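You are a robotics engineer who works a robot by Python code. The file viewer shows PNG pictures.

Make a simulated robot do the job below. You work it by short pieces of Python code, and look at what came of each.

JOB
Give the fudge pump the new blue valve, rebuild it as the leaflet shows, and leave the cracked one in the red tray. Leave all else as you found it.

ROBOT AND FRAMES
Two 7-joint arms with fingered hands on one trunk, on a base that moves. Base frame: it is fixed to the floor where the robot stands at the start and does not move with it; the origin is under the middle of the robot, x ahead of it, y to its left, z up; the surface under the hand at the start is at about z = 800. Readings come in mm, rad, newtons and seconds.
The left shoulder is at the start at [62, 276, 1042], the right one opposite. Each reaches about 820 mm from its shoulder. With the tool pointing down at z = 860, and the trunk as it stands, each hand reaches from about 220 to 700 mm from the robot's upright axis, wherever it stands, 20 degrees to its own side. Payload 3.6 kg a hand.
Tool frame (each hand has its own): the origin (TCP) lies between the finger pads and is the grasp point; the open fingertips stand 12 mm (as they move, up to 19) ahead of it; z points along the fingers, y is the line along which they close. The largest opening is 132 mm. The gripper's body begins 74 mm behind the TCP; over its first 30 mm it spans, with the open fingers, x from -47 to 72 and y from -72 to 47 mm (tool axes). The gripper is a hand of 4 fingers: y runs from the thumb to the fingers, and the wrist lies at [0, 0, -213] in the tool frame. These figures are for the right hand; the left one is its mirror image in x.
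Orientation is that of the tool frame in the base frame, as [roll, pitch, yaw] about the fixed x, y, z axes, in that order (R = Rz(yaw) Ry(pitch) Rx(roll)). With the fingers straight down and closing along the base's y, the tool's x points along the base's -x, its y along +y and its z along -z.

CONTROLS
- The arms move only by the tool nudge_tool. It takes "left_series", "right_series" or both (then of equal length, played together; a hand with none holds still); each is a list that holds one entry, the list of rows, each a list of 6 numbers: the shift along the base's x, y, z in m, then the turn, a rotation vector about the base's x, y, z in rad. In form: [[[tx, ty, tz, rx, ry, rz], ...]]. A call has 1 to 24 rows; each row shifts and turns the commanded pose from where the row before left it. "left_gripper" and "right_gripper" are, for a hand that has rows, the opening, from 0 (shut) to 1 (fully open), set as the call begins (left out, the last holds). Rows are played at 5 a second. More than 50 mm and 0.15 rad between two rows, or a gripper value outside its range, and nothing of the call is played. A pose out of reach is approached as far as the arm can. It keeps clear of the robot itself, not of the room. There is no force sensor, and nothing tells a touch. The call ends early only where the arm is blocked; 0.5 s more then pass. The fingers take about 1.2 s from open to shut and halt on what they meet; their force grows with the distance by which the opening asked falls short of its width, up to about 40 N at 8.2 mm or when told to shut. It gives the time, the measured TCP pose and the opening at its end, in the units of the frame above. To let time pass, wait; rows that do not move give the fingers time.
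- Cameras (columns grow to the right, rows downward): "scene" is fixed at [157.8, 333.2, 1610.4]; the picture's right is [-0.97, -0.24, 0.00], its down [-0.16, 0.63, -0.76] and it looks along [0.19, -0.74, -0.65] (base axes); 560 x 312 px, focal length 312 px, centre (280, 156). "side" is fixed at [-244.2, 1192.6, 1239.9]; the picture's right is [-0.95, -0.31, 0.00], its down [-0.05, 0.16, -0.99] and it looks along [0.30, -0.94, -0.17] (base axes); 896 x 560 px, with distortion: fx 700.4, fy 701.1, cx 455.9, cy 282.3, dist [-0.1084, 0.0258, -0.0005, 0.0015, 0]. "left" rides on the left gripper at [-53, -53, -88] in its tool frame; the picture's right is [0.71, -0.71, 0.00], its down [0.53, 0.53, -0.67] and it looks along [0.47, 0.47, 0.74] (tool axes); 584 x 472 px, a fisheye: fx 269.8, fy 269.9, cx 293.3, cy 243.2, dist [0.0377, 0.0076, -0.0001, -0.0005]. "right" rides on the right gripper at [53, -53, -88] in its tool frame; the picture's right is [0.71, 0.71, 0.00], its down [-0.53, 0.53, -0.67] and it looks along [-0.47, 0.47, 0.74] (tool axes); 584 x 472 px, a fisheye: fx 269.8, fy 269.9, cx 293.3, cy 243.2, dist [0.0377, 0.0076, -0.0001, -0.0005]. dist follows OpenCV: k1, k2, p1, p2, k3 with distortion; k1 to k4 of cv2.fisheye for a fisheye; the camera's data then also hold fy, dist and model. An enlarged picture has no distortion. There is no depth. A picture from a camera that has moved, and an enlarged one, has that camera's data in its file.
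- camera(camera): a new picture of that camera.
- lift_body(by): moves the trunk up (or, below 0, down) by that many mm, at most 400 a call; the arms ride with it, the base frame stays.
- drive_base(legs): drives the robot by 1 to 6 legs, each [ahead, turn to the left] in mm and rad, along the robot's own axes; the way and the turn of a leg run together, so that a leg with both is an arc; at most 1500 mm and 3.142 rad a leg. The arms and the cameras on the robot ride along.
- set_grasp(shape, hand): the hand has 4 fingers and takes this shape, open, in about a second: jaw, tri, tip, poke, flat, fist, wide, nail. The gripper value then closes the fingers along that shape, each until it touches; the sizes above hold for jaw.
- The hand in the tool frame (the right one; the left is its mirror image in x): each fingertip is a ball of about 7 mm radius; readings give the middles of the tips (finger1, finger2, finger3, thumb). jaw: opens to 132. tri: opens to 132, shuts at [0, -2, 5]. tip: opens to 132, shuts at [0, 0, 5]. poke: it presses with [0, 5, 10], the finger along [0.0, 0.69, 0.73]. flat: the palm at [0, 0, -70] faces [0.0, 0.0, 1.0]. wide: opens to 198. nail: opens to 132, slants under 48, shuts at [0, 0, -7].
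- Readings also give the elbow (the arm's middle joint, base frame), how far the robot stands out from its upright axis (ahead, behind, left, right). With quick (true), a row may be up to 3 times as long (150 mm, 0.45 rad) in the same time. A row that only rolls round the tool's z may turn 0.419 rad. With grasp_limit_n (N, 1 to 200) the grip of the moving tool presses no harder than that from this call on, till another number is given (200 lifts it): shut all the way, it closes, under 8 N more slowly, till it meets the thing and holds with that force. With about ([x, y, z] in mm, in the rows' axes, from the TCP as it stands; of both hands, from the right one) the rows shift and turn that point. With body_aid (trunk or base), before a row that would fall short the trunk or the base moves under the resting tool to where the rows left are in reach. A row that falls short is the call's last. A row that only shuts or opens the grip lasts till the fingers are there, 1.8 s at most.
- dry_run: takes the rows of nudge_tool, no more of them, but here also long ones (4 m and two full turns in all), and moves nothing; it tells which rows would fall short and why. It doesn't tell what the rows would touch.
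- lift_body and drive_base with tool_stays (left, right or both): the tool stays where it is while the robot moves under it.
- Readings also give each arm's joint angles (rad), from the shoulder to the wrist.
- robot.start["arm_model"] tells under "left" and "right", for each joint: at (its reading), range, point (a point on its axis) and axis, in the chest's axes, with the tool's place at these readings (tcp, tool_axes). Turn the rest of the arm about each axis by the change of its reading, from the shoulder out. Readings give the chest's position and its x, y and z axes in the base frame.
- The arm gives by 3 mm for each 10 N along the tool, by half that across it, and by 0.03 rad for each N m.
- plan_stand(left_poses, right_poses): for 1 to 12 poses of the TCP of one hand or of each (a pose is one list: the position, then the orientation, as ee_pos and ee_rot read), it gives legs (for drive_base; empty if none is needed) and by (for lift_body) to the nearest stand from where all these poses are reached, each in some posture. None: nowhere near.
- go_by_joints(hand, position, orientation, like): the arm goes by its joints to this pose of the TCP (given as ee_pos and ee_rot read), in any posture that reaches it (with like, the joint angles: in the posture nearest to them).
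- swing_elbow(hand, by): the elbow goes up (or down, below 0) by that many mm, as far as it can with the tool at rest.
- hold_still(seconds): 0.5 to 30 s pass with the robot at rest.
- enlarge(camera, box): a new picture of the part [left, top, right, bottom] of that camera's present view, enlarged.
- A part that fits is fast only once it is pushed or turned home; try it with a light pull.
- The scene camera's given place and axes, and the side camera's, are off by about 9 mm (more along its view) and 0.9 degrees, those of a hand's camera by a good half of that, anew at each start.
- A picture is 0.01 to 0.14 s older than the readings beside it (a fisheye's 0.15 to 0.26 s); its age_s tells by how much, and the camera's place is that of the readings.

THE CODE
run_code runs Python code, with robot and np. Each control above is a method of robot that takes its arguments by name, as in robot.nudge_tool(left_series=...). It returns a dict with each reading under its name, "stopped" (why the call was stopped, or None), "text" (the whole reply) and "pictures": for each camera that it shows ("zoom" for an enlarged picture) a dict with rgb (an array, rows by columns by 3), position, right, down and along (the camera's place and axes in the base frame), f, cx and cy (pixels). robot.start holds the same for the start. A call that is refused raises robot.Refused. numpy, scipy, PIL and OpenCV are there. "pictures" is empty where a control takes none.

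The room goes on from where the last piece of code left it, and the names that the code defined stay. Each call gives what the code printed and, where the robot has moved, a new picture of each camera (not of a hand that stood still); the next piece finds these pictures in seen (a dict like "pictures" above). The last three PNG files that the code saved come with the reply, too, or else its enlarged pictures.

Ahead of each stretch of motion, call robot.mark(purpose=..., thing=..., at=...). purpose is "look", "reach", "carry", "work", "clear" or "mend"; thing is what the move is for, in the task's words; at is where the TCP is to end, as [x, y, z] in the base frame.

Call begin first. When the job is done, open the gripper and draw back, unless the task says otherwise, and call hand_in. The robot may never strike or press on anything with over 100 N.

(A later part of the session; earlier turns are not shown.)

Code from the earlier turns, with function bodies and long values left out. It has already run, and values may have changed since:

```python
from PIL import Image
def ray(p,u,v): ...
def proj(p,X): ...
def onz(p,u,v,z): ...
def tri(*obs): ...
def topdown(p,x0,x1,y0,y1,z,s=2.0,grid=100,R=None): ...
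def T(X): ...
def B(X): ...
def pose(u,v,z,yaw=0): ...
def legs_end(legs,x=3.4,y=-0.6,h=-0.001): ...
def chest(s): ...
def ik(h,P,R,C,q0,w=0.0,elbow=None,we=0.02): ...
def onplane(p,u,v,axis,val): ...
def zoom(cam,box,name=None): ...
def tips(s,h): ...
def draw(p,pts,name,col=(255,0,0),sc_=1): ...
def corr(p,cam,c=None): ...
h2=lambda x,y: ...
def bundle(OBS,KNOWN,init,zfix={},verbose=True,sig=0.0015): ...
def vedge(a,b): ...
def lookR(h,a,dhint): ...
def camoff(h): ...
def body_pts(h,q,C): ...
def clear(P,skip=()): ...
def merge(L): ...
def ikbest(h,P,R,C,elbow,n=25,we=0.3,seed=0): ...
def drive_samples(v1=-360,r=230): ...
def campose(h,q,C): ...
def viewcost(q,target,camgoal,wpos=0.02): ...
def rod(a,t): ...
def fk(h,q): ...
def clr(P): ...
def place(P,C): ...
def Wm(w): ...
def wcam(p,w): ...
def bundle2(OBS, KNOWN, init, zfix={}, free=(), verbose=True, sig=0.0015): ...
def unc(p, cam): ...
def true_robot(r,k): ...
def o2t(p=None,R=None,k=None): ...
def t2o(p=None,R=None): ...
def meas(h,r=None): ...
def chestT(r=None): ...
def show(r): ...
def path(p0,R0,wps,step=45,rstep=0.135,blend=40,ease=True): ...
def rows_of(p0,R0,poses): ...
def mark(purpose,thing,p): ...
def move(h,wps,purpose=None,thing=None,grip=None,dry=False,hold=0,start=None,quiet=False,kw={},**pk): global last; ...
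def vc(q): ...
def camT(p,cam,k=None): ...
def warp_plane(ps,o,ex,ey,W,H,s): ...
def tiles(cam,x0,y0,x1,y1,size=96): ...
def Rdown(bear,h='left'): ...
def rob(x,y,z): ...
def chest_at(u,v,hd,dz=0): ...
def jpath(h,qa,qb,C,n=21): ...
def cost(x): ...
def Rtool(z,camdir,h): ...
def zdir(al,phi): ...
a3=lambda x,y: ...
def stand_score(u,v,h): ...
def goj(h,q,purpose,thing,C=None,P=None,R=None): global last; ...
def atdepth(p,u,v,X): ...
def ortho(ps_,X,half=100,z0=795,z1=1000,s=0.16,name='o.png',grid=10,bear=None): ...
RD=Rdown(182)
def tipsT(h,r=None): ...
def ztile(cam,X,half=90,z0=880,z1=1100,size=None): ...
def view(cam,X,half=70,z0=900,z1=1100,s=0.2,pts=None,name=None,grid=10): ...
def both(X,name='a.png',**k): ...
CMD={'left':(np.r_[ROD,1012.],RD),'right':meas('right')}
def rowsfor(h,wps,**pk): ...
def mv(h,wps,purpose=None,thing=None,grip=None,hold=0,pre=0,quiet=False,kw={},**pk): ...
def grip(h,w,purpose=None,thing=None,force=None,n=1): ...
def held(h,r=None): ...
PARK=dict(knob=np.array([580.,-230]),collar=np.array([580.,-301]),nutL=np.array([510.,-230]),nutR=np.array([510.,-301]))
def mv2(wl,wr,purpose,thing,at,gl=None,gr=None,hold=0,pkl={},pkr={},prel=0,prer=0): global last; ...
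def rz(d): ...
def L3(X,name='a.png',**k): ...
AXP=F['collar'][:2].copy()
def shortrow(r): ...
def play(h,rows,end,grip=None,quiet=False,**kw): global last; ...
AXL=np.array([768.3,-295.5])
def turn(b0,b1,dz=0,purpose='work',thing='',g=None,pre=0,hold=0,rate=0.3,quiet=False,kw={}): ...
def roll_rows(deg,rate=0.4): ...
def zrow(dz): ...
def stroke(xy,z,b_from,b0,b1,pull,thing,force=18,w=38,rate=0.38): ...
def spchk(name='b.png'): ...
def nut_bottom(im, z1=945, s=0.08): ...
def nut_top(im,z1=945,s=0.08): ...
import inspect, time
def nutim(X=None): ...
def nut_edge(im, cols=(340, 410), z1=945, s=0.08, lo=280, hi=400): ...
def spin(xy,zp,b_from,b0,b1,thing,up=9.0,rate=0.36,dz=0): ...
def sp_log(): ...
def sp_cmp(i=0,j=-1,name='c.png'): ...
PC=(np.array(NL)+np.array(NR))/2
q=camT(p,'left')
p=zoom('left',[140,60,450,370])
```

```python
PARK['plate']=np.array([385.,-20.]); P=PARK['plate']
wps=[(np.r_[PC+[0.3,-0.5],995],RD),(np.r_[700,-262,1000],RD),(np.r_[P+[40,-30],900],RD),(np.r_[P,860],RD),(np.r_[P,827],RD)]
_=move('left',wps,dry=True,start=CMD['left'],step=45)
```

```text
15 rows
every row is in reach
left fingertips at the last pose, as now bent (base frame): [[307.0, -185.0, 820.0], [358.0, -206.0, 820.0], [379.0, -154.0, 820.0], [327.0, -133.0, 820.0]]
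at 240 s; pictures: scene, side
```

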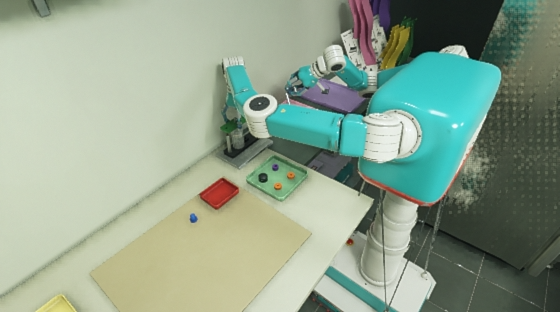

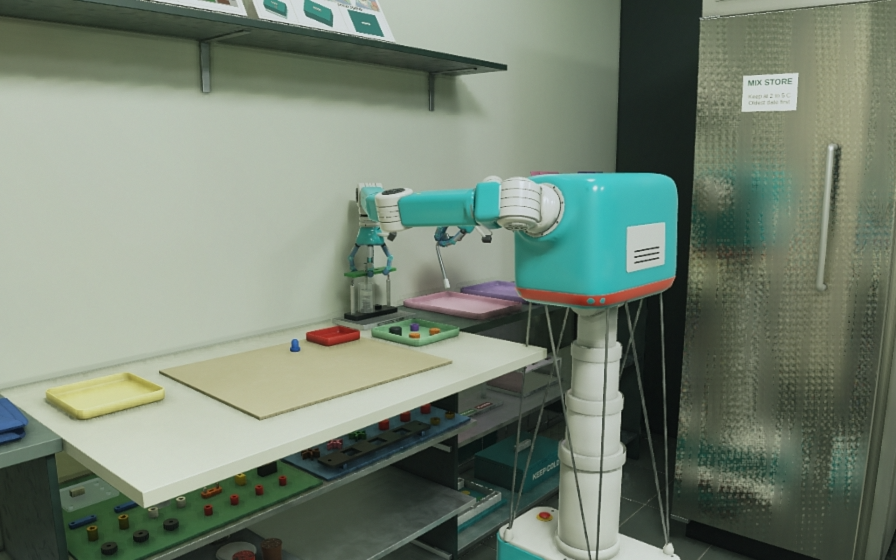

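```python
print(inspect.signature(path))
wps=[(np.r_[PC+[0.3,-0.5],975],RD),(np.r_[PC+[0.3,-0.5],1008],RD),(np.r_[700,-262,1005],RD),(np.r_[P+[40,-30],900],RD),(np.r_[P,860],RD),(np.r_[P,827],RD)]
mv('left',wps,'carry','green plate',hold=1)
view('side',P,z0=785,z1=860,s=0.16,half=100,name='a.png')
L3(AXP[:2],z0=810,z1=980,s=0.25,half=80,name='b.png')
```

```text
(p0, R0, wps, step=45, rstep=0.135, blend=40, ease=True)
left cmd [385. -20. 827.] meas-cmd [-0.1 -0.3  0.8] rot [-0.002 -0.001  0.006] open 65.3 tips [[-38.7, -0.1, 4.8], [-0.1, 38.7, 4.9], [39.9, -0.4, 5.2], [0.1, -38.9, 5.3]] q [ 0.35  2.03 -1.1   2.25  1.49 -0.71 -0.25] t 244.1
at 244 s; pictures: scene, left, side, a.png, b.png
```

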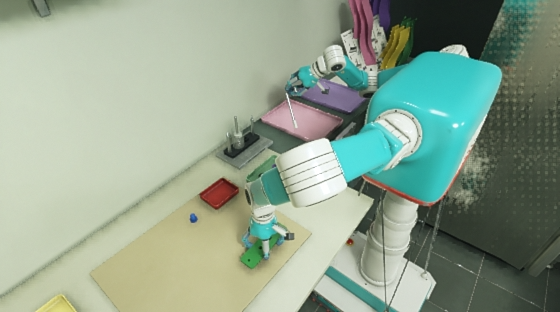

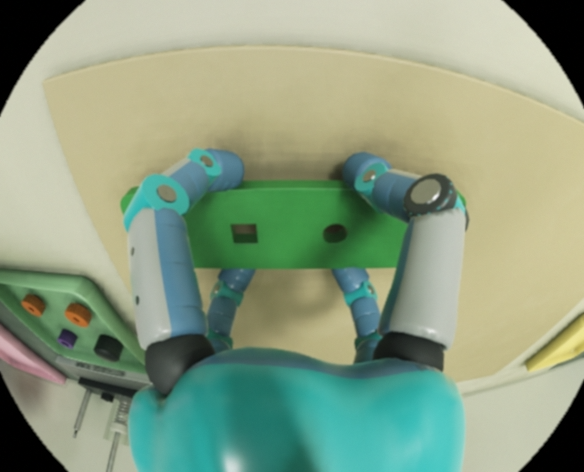

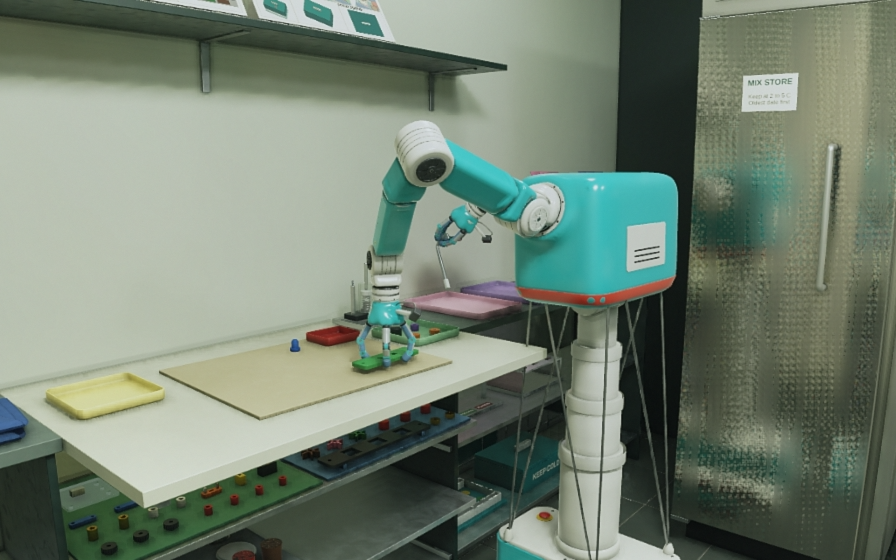

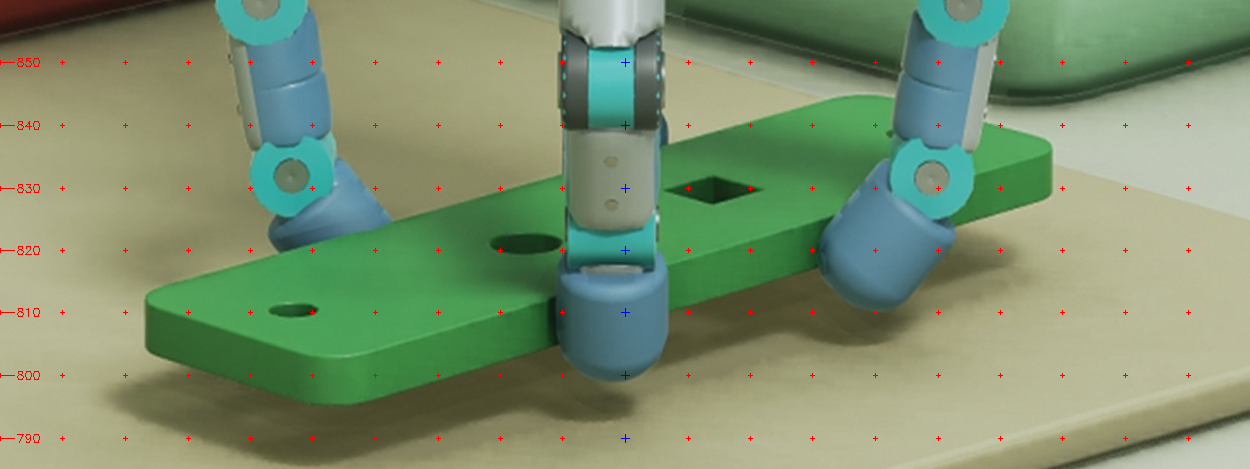

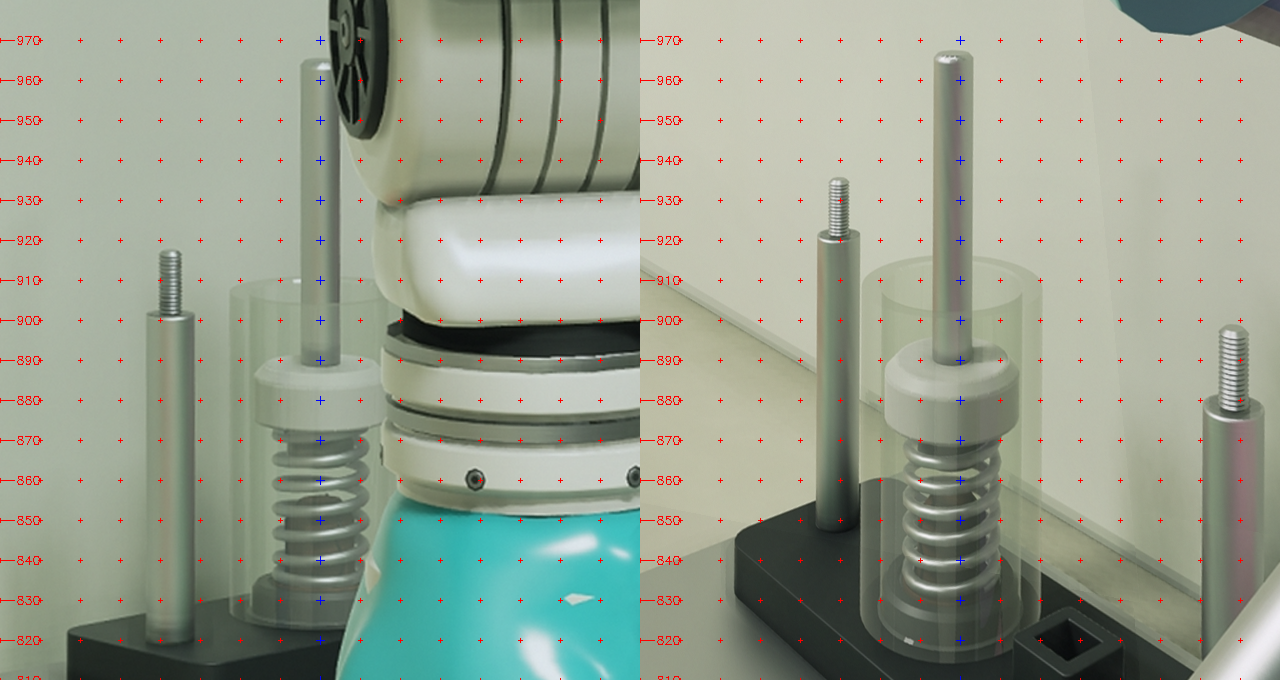

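```python
mv('left',[(np.r_[P,820],RD)],'carry','green plate',hold=1)
v1=view('side',P,z0=785,z1=860,s=0.16,half=100)
grip('left',82,'clear','green plate',n=2)
v2=view('side',P,z0=785,z1=860,s=0.16,half=100)
Image.fromarray(np.vstack([v1,v2])).save('a.png')
p=zoom('left',[140,60,450,370]); Image.fromarray(p['rgb']).save('c.png')
```

```text
left cmd [385. -20. 820.] meas-cmd [-1.7  0.5 -0.2] rot [-0.001  0.     0.006] open 65.1 tips [[-38.7, -0.1, 4.8], [-0.1, 38.7, 4.9], [39.9, -0.4, 5.2], [0.1, -38.9, 5.3]] q [ 0.34  2.01 -1.1   2.24  1.47 -0.71 -0.24] t 245.0
left cmd [385. -20. 820.] meas-cmd [-1.6  0.1  0. ] rot [-0.001 -0.001  0.009] open 84.2 tips [[-50.2, -0.4, 5.1], [-0.3, 47.6, 5.7], [49.6, -0.1, 5.4], [0.5, -47.0, 5.0]] q [ 0.34  2.01 -1.1   2.24  1.47 -0.71 -0.24] t 246.7
at 247 s; pictures: scene, left, side, a.png, c.png
```

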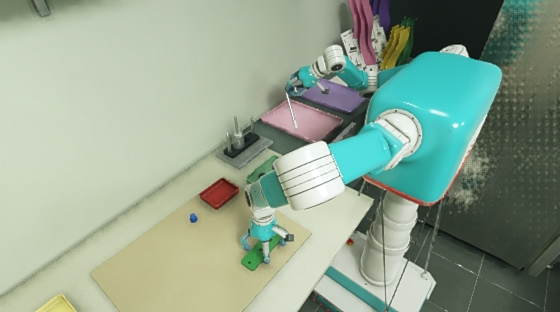

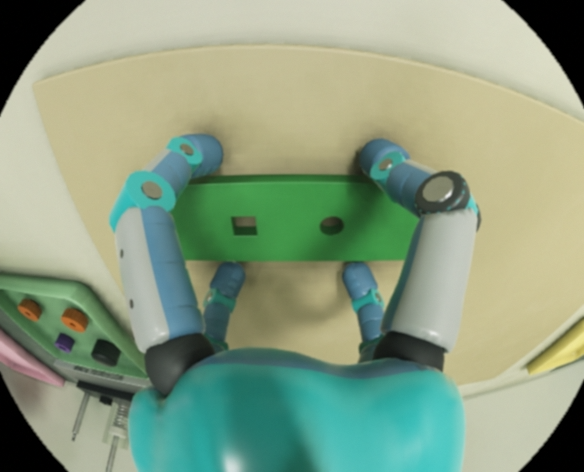

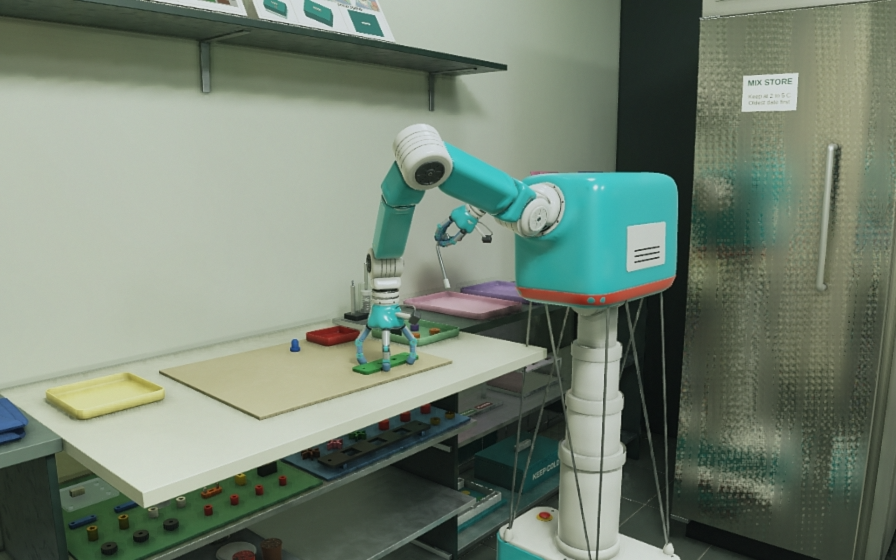

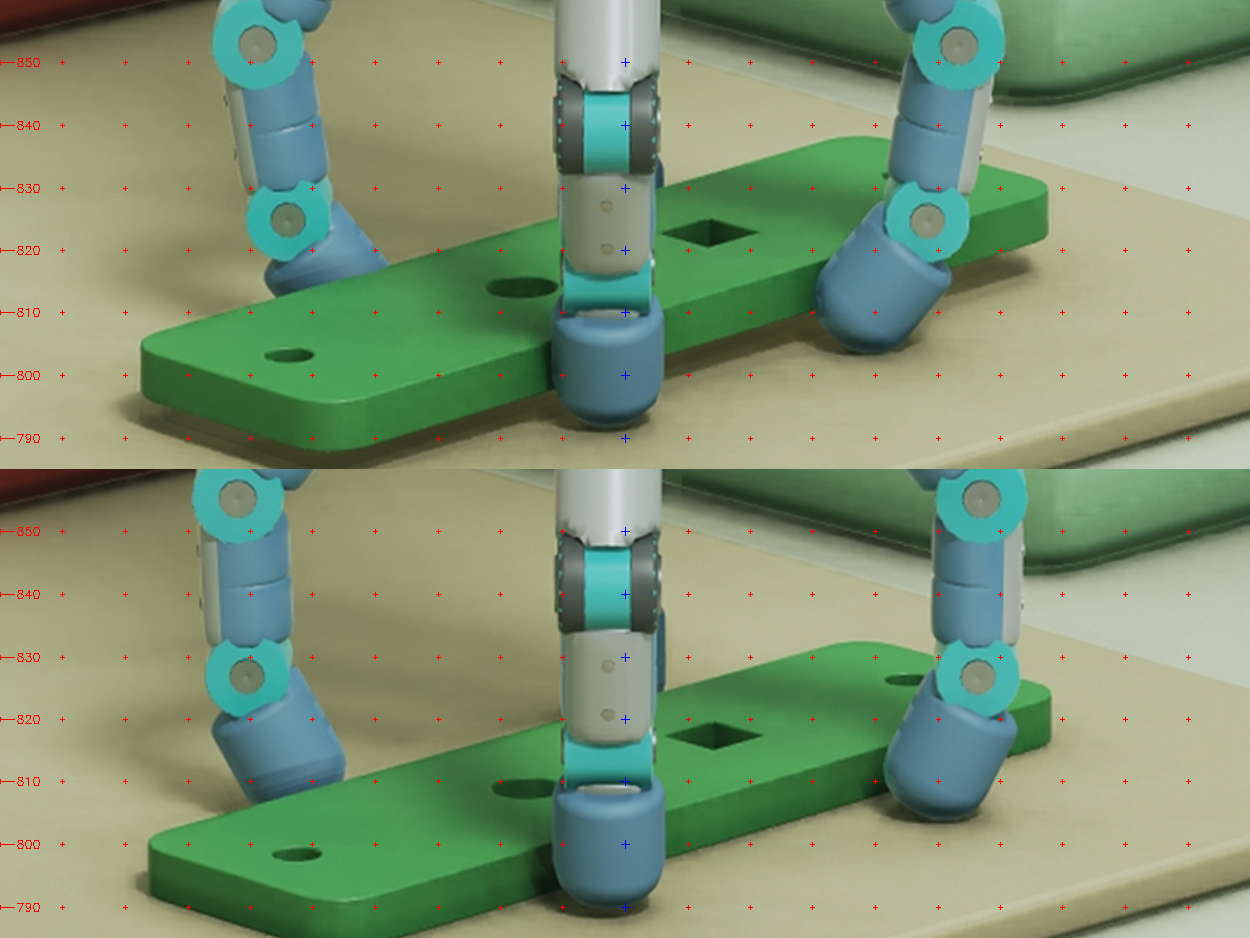

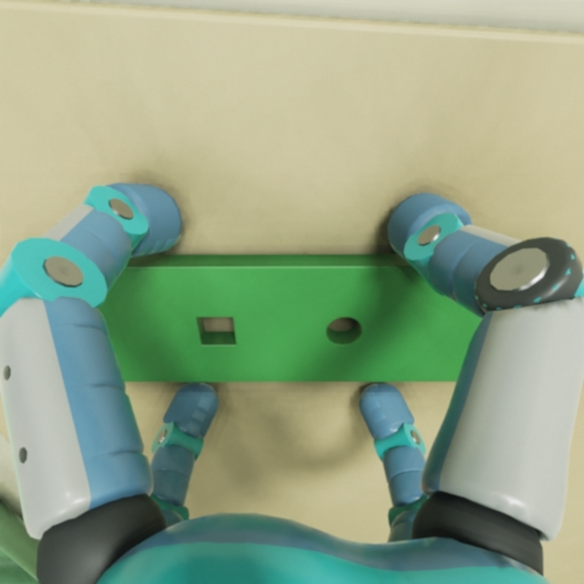

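```python
print(AXL)
mv('left',[(np.r_[P,850],RD)],'clear','green plate',quiet=True)
A0=np.array(AXL[:2])
mv('left',[(np.r_[P+[30,-25],900],RD),(np.r_[700,-262,1010],RD),(np.r_[A0,1012],RD),(np.r_[A0,986],RD)],'reach','plunger',grip=32,hold=1)
L3(AXP[:2],z0=930,z1=1030,s=0.16,half=55)
p=zoom('left',[190,110,400,320]); Image.fromarray(p['rgb']).save('c.png'); sp_log()
```

```text
[ 768.3 -295.5]
left cmd [ 768.3 -295.5  986. ] meas-cmd [ 0.4 -1.4 -1.8] rot [ 0.001 -0.002  0.007] open 31.7 tips [[-23.0, 0.0, 4.8], [-0.1, 22.2, 5.1], [22.3, 0.1, 5.4], [0.4, -22.6, 4.7]] q [ 1.45  0.65 -1.01  0.95  1.41 -1.73 -0.18] t 250.7
right 15.2 [[10.9, -0.7, 4.2], [0.3, 12.2, 4.3], [-5.2, 0.8, 0.0], [0.3, -4.7, -0.1]]
at 251 s; pictures: scene, left, side, a.png, c.png
```

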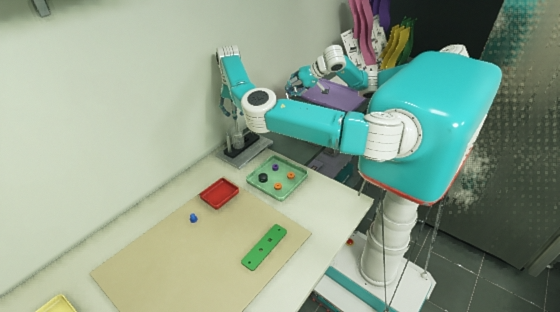

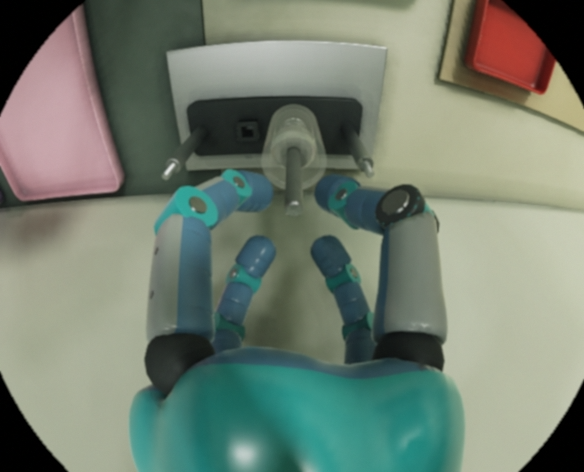

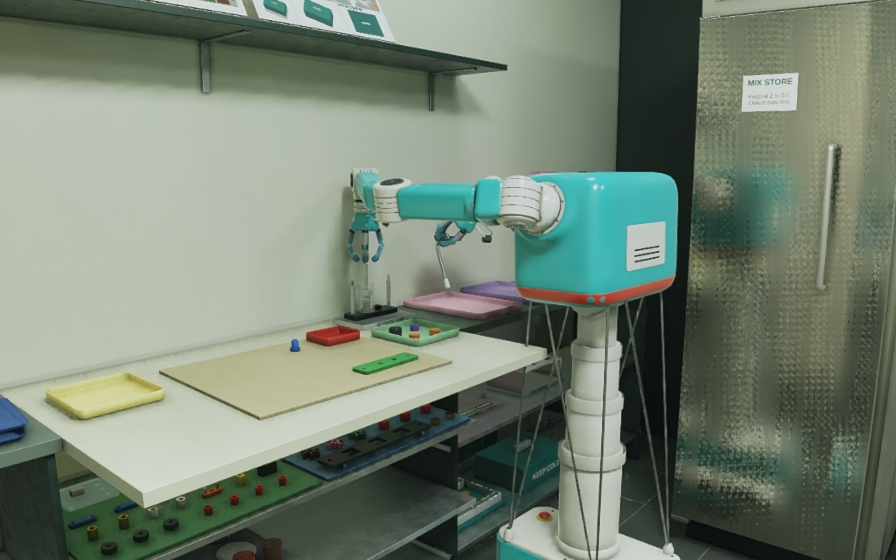

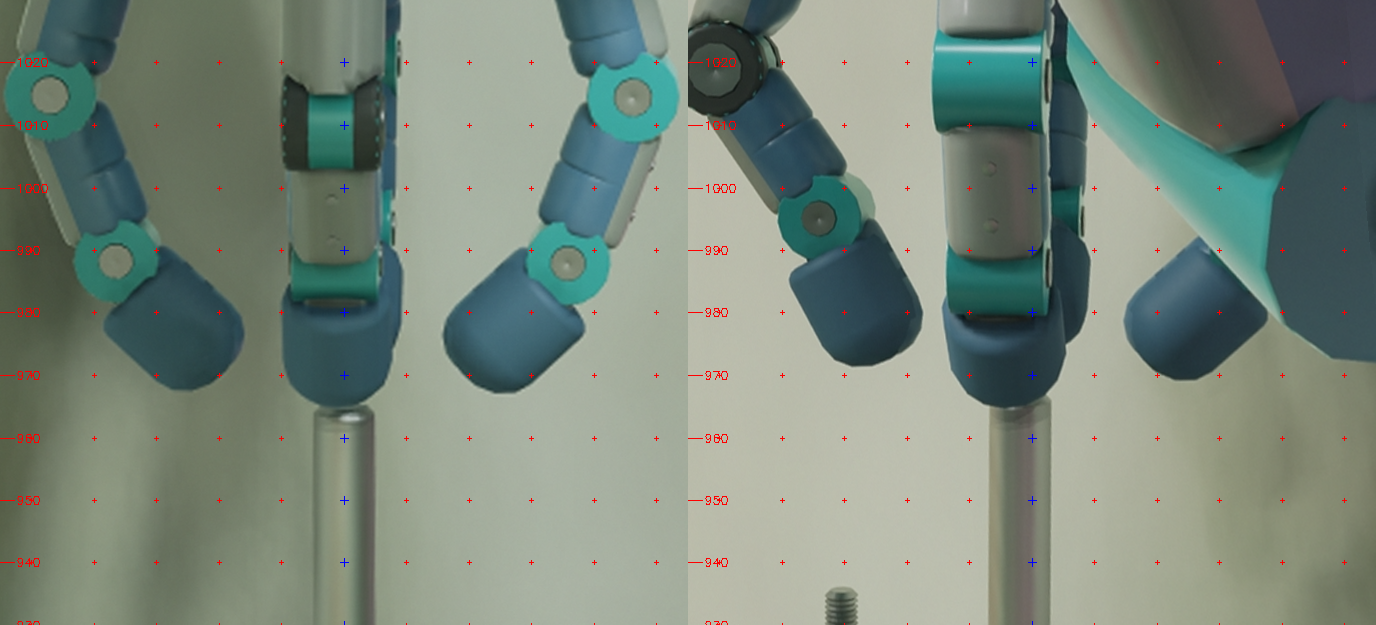

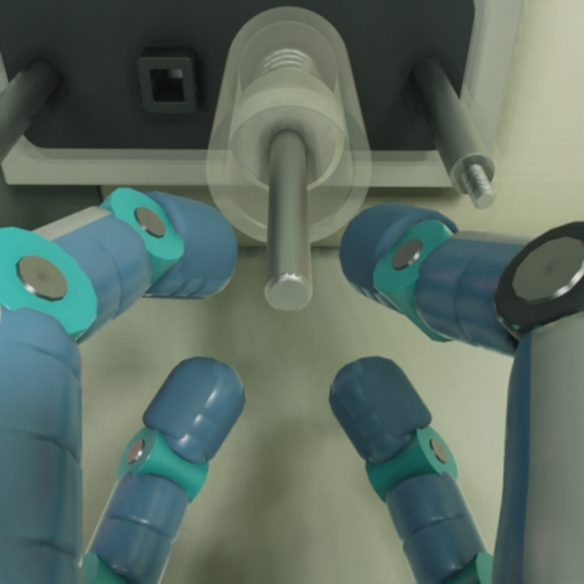

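```python
mv('left',[(np.r_[A0,958],RD)],'reach','plunger',quiet=True)
grip('left',0,'reach','plunger',force=10,n=1)
mv('left',[(np.r_[A0,980],RD)],'carry','plunger',hold=1,step=8)
L3(AXP[:2],z0=820,z1=1010,s=0.25,half=70)
```

```text
left cmd [ 768.3 -295.5  958. ] meas-cmd [-0.8 -0.1 -1.4] rot [-0.001 -0.003  0.006] open 5.0 tips [[-8.2, 0.0, 6.0], [-0.1, 9.5, 4.6], [10.3, 0.2, 5.5], [0.0, -8.1, 4.3]] q [ 1.41  0.64 -1.02  0.96  1.39 -1.69 -0.18] t 252.9
left cmd [ 768.3 -295.5  980. ] meas-cmd [-0.7 -0.6 -1.6] rot [-0.001 -0.003  0.006] open 5.1 tips [[-8.2, 0.0, 6.0], [-0.1, 9.5, 4.6], [10.3, 0.2, 5.5], [0.0, -8.1, 4.3]] q [ 1.45  0.66 -1.04  0.95  1.42 -1.71 -0.18] t 255.1
at 255 s; pictures: scene, left, side, a.png
```

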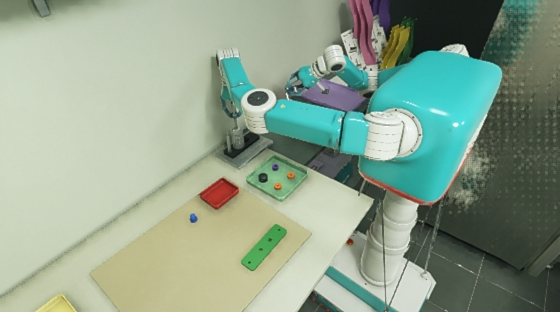

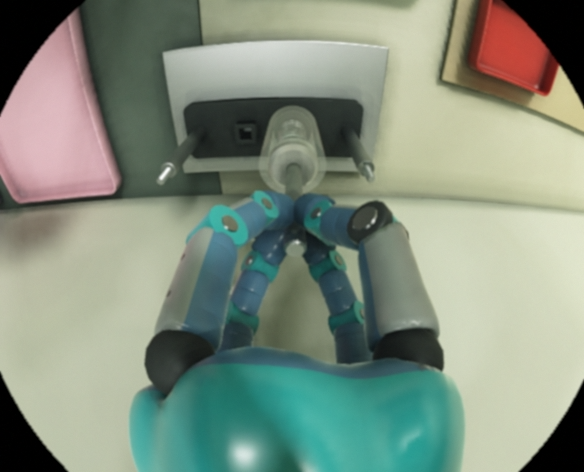

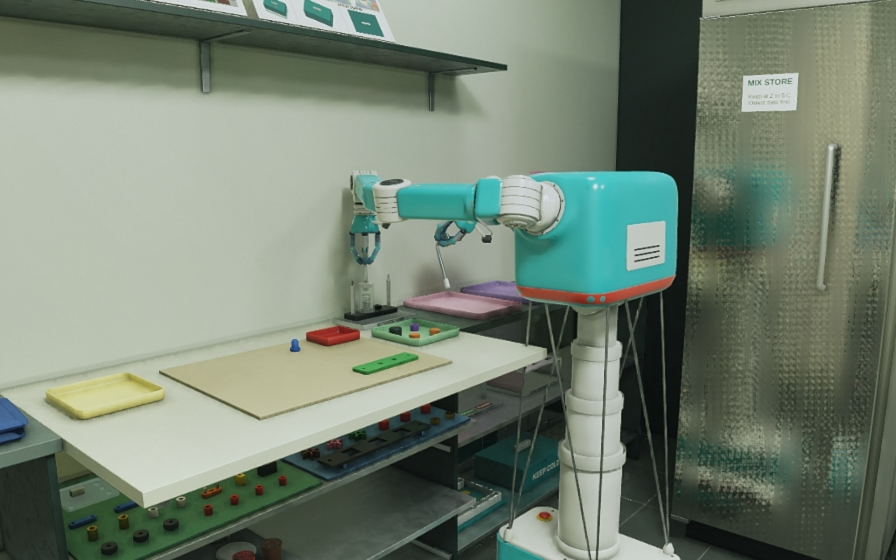

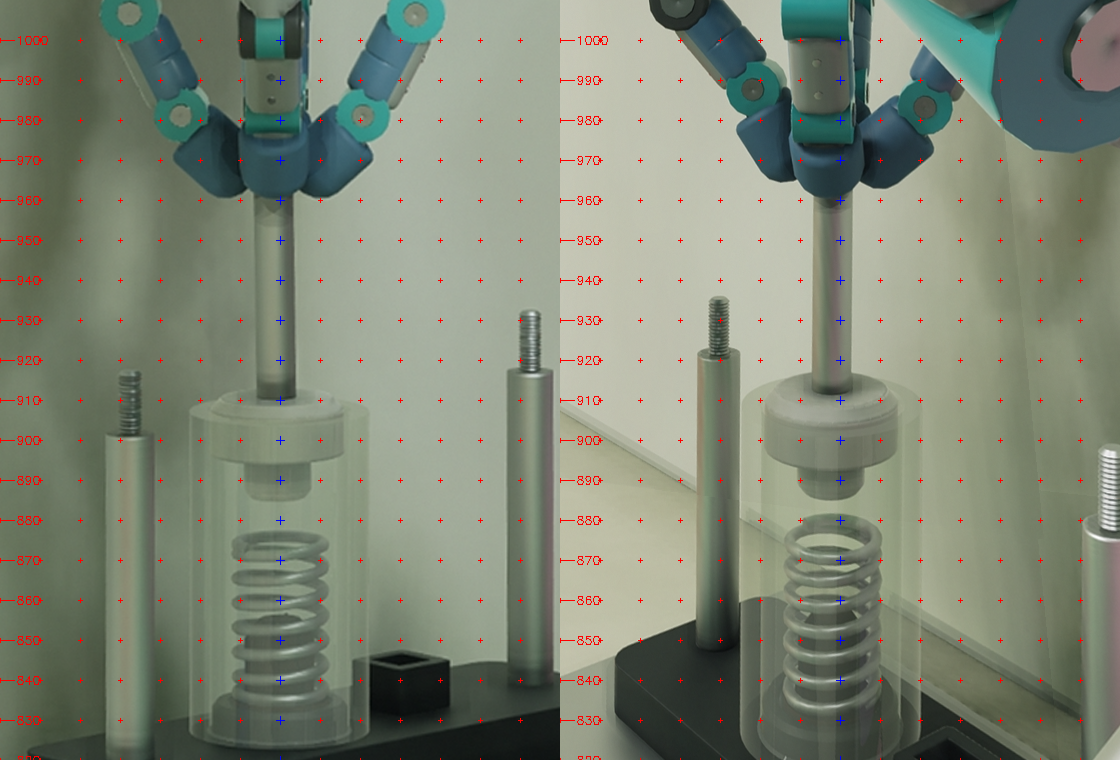

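```python
PARK['plunger']=np.array([490.,100.]); PARK['barrel']=np.array([490.,-5.]); PARK['spring']=np.array([490.,-95.])
P=PARK['plunger']
wps=[(np.r_[A0,1010],RD),(np.r_[A0,1048],RD),(np.r_[700,-220,1045],RD),(np.r_[P+[25,-40],965],RD),(np.r_[P,935],RD),(np.r_[P,903],RD)]
mv('left',wps,'carry','plunger',hold=2)
view('side',P,z0=790,z1=920,s=0.14,half=50,name='a.png')
p=zoom('left',[190,110,400,320]); Image.fromarray(p['rgb']).save('c.png')
```

```text
left cmd [490. 100. 903.] meas-cmd [-0.3 -0.8 -1.5] rot [-0.001 -0.003  0.006] open 5.4 tips [[-8.2, 0.0, 6.0], [-0.1, 9.5, 4.6], [9.0, 0.5, 4.8], [0.0, -8.1, 4.3]] q [ 0.63  1.89 -1.05  1.64  1.89 -1.12 -0.82] t 259.2
at 259 s; pictures: scene, left, side, a.png, c.png
```

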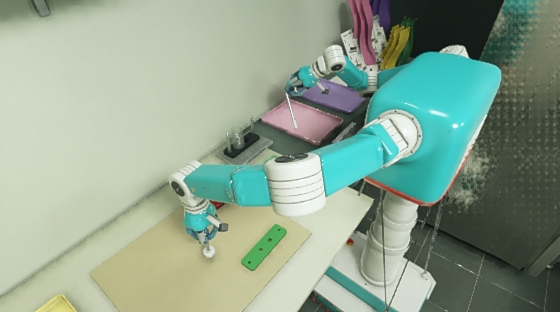

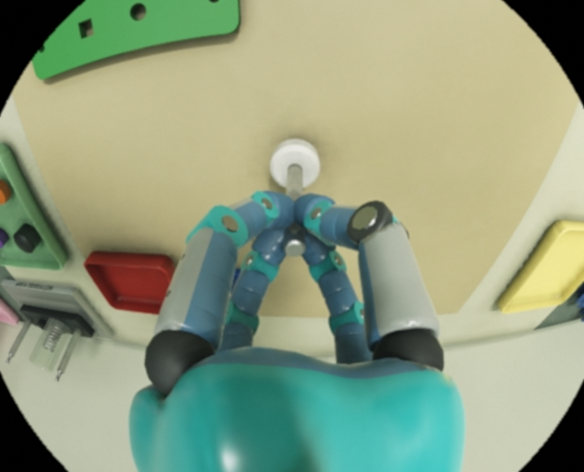

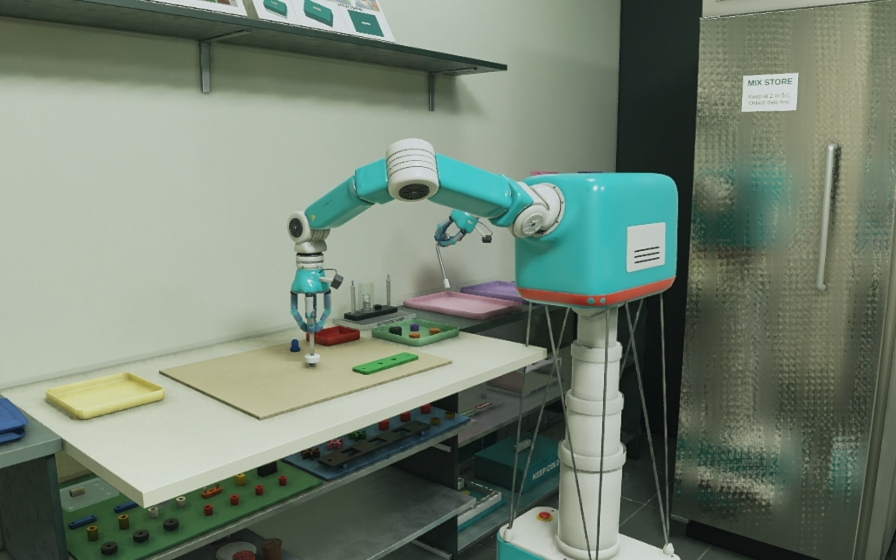

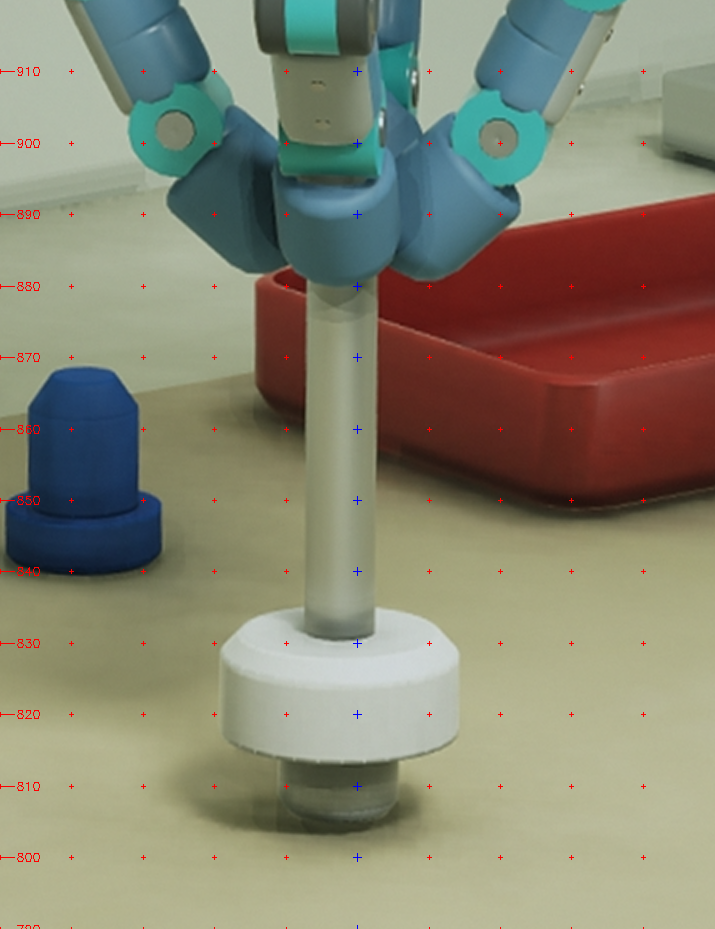

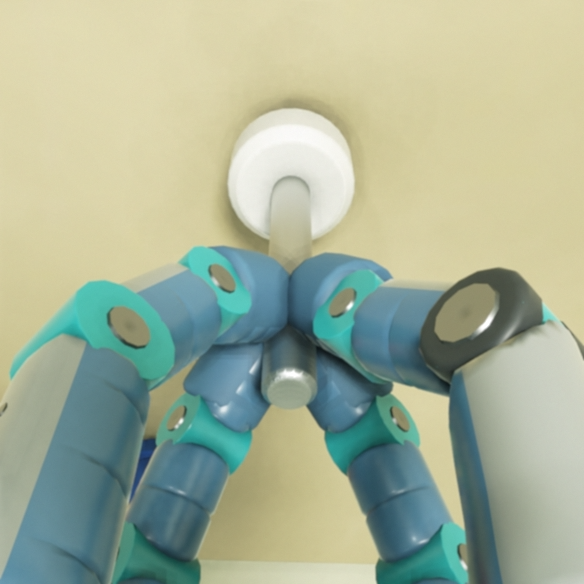

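```python
mv('left',[(np.r_[P,899.2],RD)],'carry','plunger',hold=1)
v1=view('side',P,z0=790,z1=920,s=0.18,half=50)
grip('left',30,'clear','plunger',n=2)
v2=view('side',P,z0=790,z1=920,s=0.18,half=50)
Image.fromarray(np.hstack([v1,v2])).save('a.png')
p=zoom('left',[190,110,400,320]); Image.fromarray(p['rgb']).save('c.png')
```

```text
left cmd [490.  100.  899.2] meas-cmd [ 1.3 -2.  -3.1] rot [-0.    -0.005  0.006] open 5.5 tips [[-7.6, 0.1, 4.8], [-0.1, 9.5, 4.6], [9.0, 0.5, 4.8], [0.0, -8.1, 4.3]] q [ 0.63  1.89 -1.05  1.64  1.89 -1.12 -0.82] t 260.1
left cmd [490.  100.  899.2] meas-cmd [ 0.4 -1.1 -2.4] rot [-0.001 -0.003  0.004] open 28.7 tips [[-21.3, 0.3, 6.2], [0.6, 20.7, 3.9], [21.9, -0.2, 6.6], [0.2, -21.9, 5.3]] q [ 0.62  1.88 -1.05  1.64  1.89 -1.12 -0.82] t 261.8
at 262 s; pictures: scene, left, side, a.png, c.png
```

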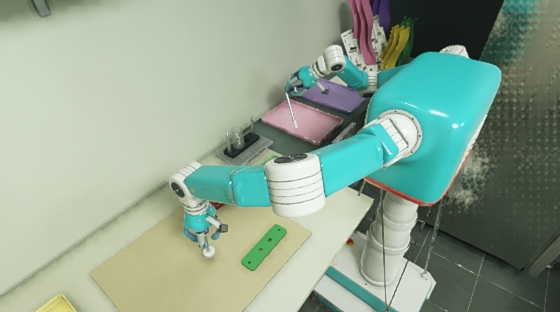

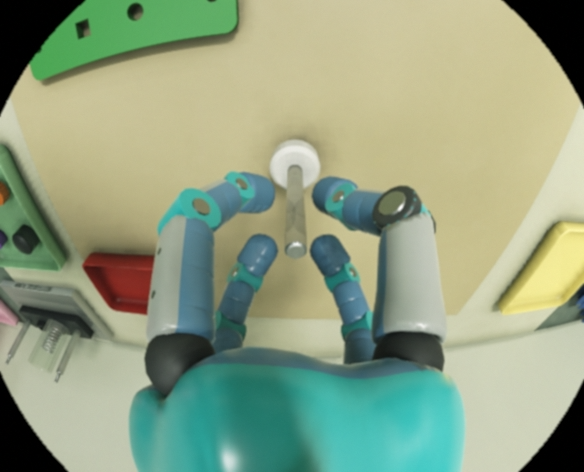

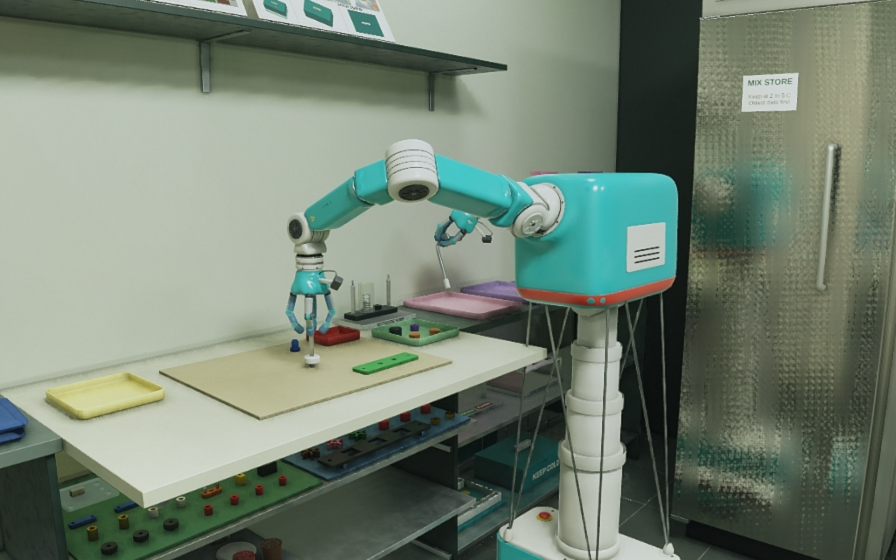

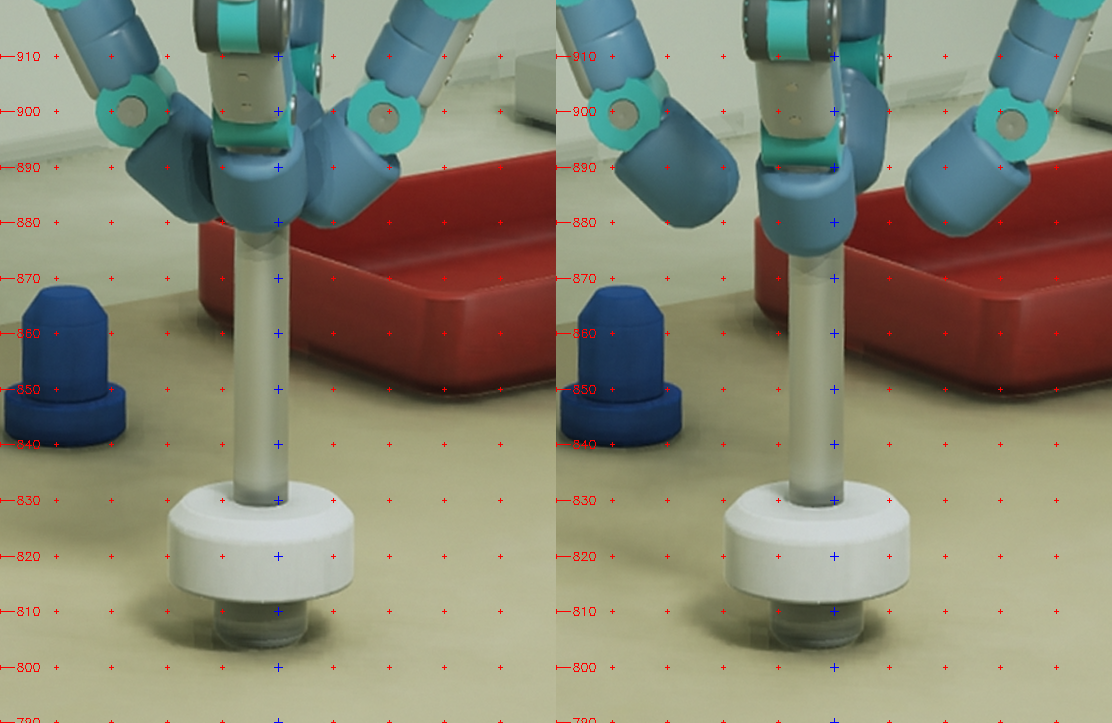

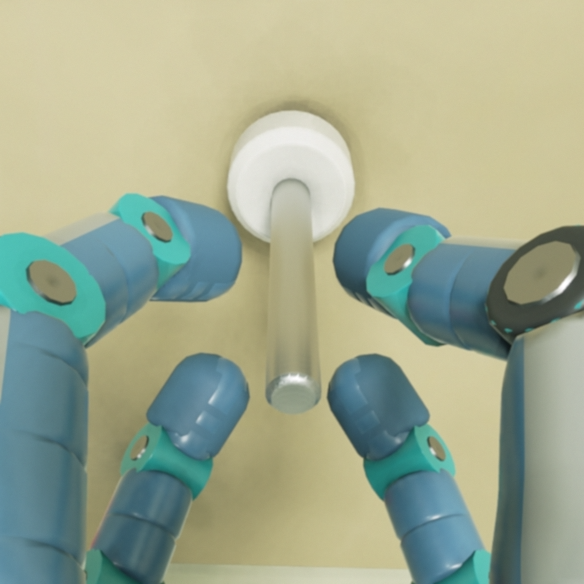

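```python
mv('left',[(np.r_[P,932],RD)],'clear','plunger',grip=64,quiet=True)
mv('left',[(np.r_[P+[8,-10],960],RD),(np.r_[730,-250,985],RD),(np.r_[A0,975],RD),(np.r_[A0,932],RD)],'reach','barrel',hold=1)
L3(AXP[:2],z0=860,z1=980,s=0.18,half=62)
p=zoom('left',[190,110,400,320]); Image.fromarray(p['rgb']).save('c.png')
```

```text
left cmd [ 768.3 -295.5  932. ] meas-cmd [-0.7 -0.  -2.6] rot [-0.001 -0.003  0.004] open 63.9 tips [[-39.4, -0.1, 5.4], [-0.2, 38.8, 5.0], [38.8, 0.3, 5.5], [-0.8, -39.6, 4.9]] q [ 1.39  0.65 -1.06  0.96  1.4  -1.64 -0.17] t 266.0
at 266 s; pictures: scene, left, side, a.png, c.png
```

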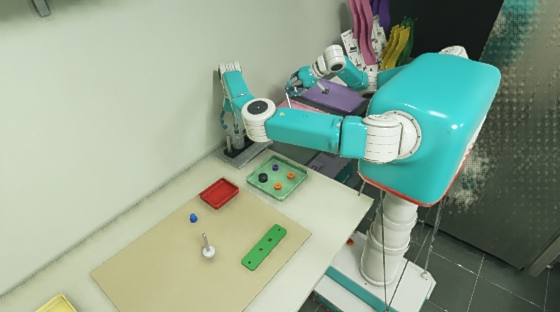

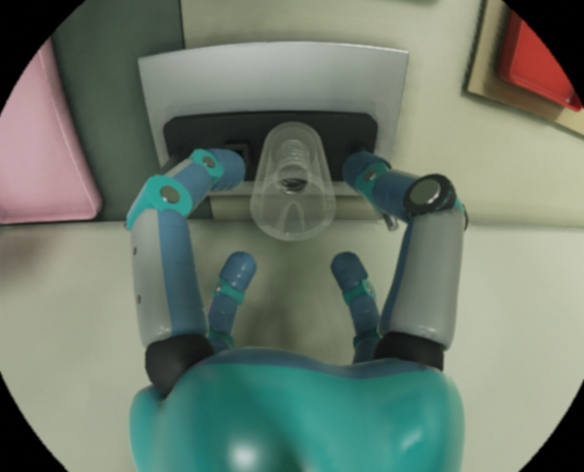

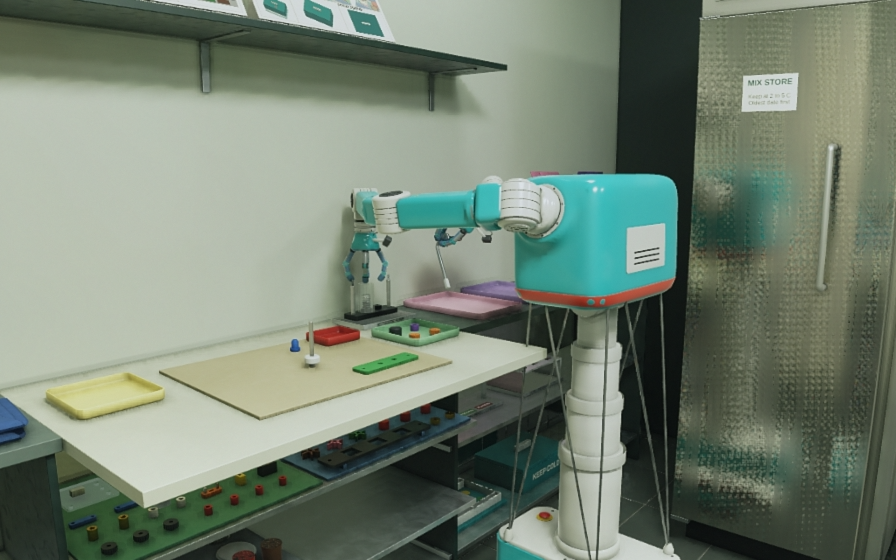

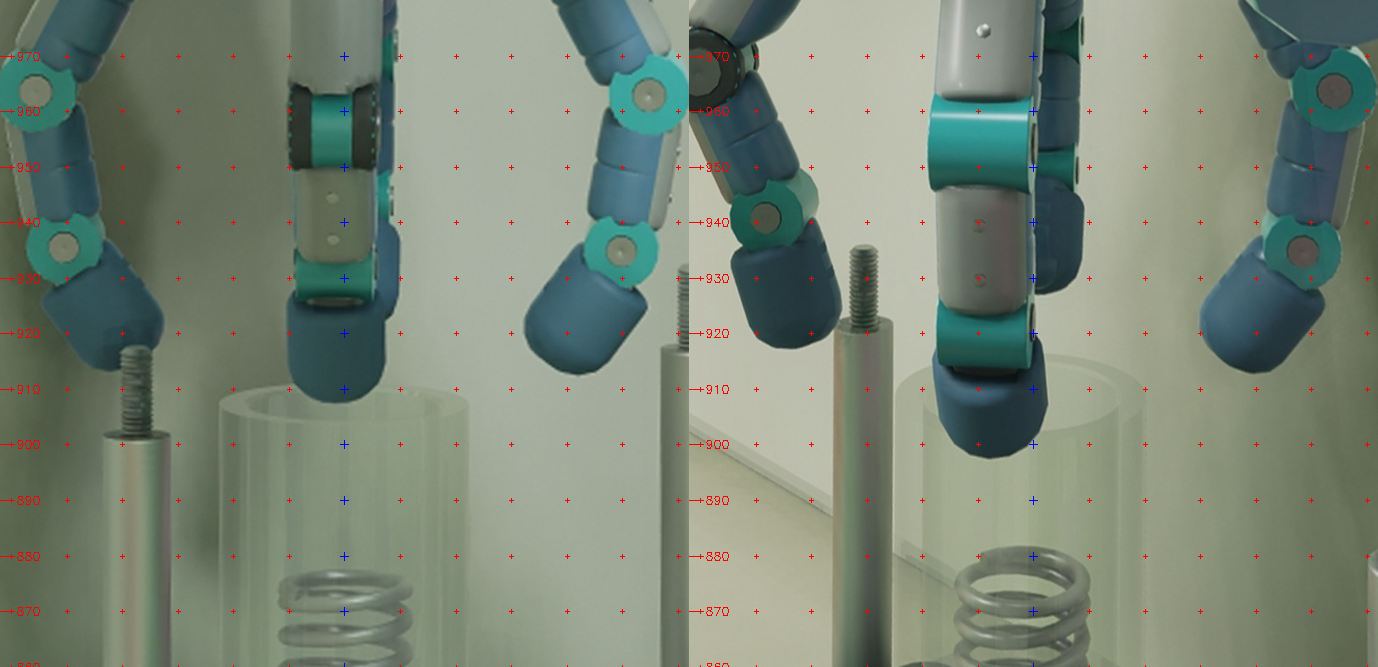

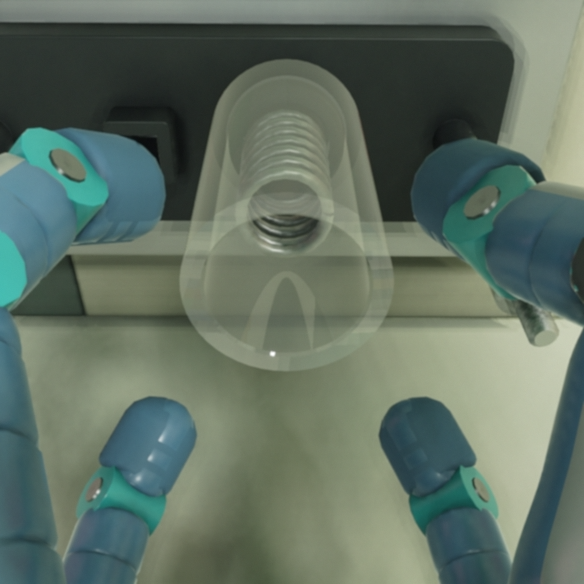

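```python
mv('left',[(np.r_[A0,910],RD)],'reach','barrel',quiet=True)
grip('left',0,'reach','barrel',force=9,n=1)
mv('left',[(np.r_[A0,935],RD)],'carry','barrel',hold=1,step=10)
L3(AXP[:2],z0=810,z1=980,s=0.22,half=62)
```

```text
left cmd [ 768.3 -295.5  910. ] meas-cmd [-1.6  0.1 -3.6] rot [-0.001 -0.003  0.006] open 38.7 tips [[-24.8, 0.5, 5.8], [0.1, 26.9, 4.7], [26.5, 0.0, 5.0], [-0.4, -24.6, 4.4]] q [ 1.35  0.63 -1.07  0.96  1.39 -1.61 -0.18] t 268.6
left cmd [ 768.3 -295.5  935. ] meas-cmd [-0.2 -0.9 -2.5] rot [-0.001 -0.003  0.006] open 38.7 tips [[-24.8, 0.5, 5.8], [0.1, 26.9, 4.7], [26.5, 0.0, 5.0], [-0.4, -24.6, 4.4]] q [ 1.4   0.65 -1.09  0.96  1.43 -1.63 -0.17] t 270.1
at 270 s; pictures: scene, left, side, a.png
```

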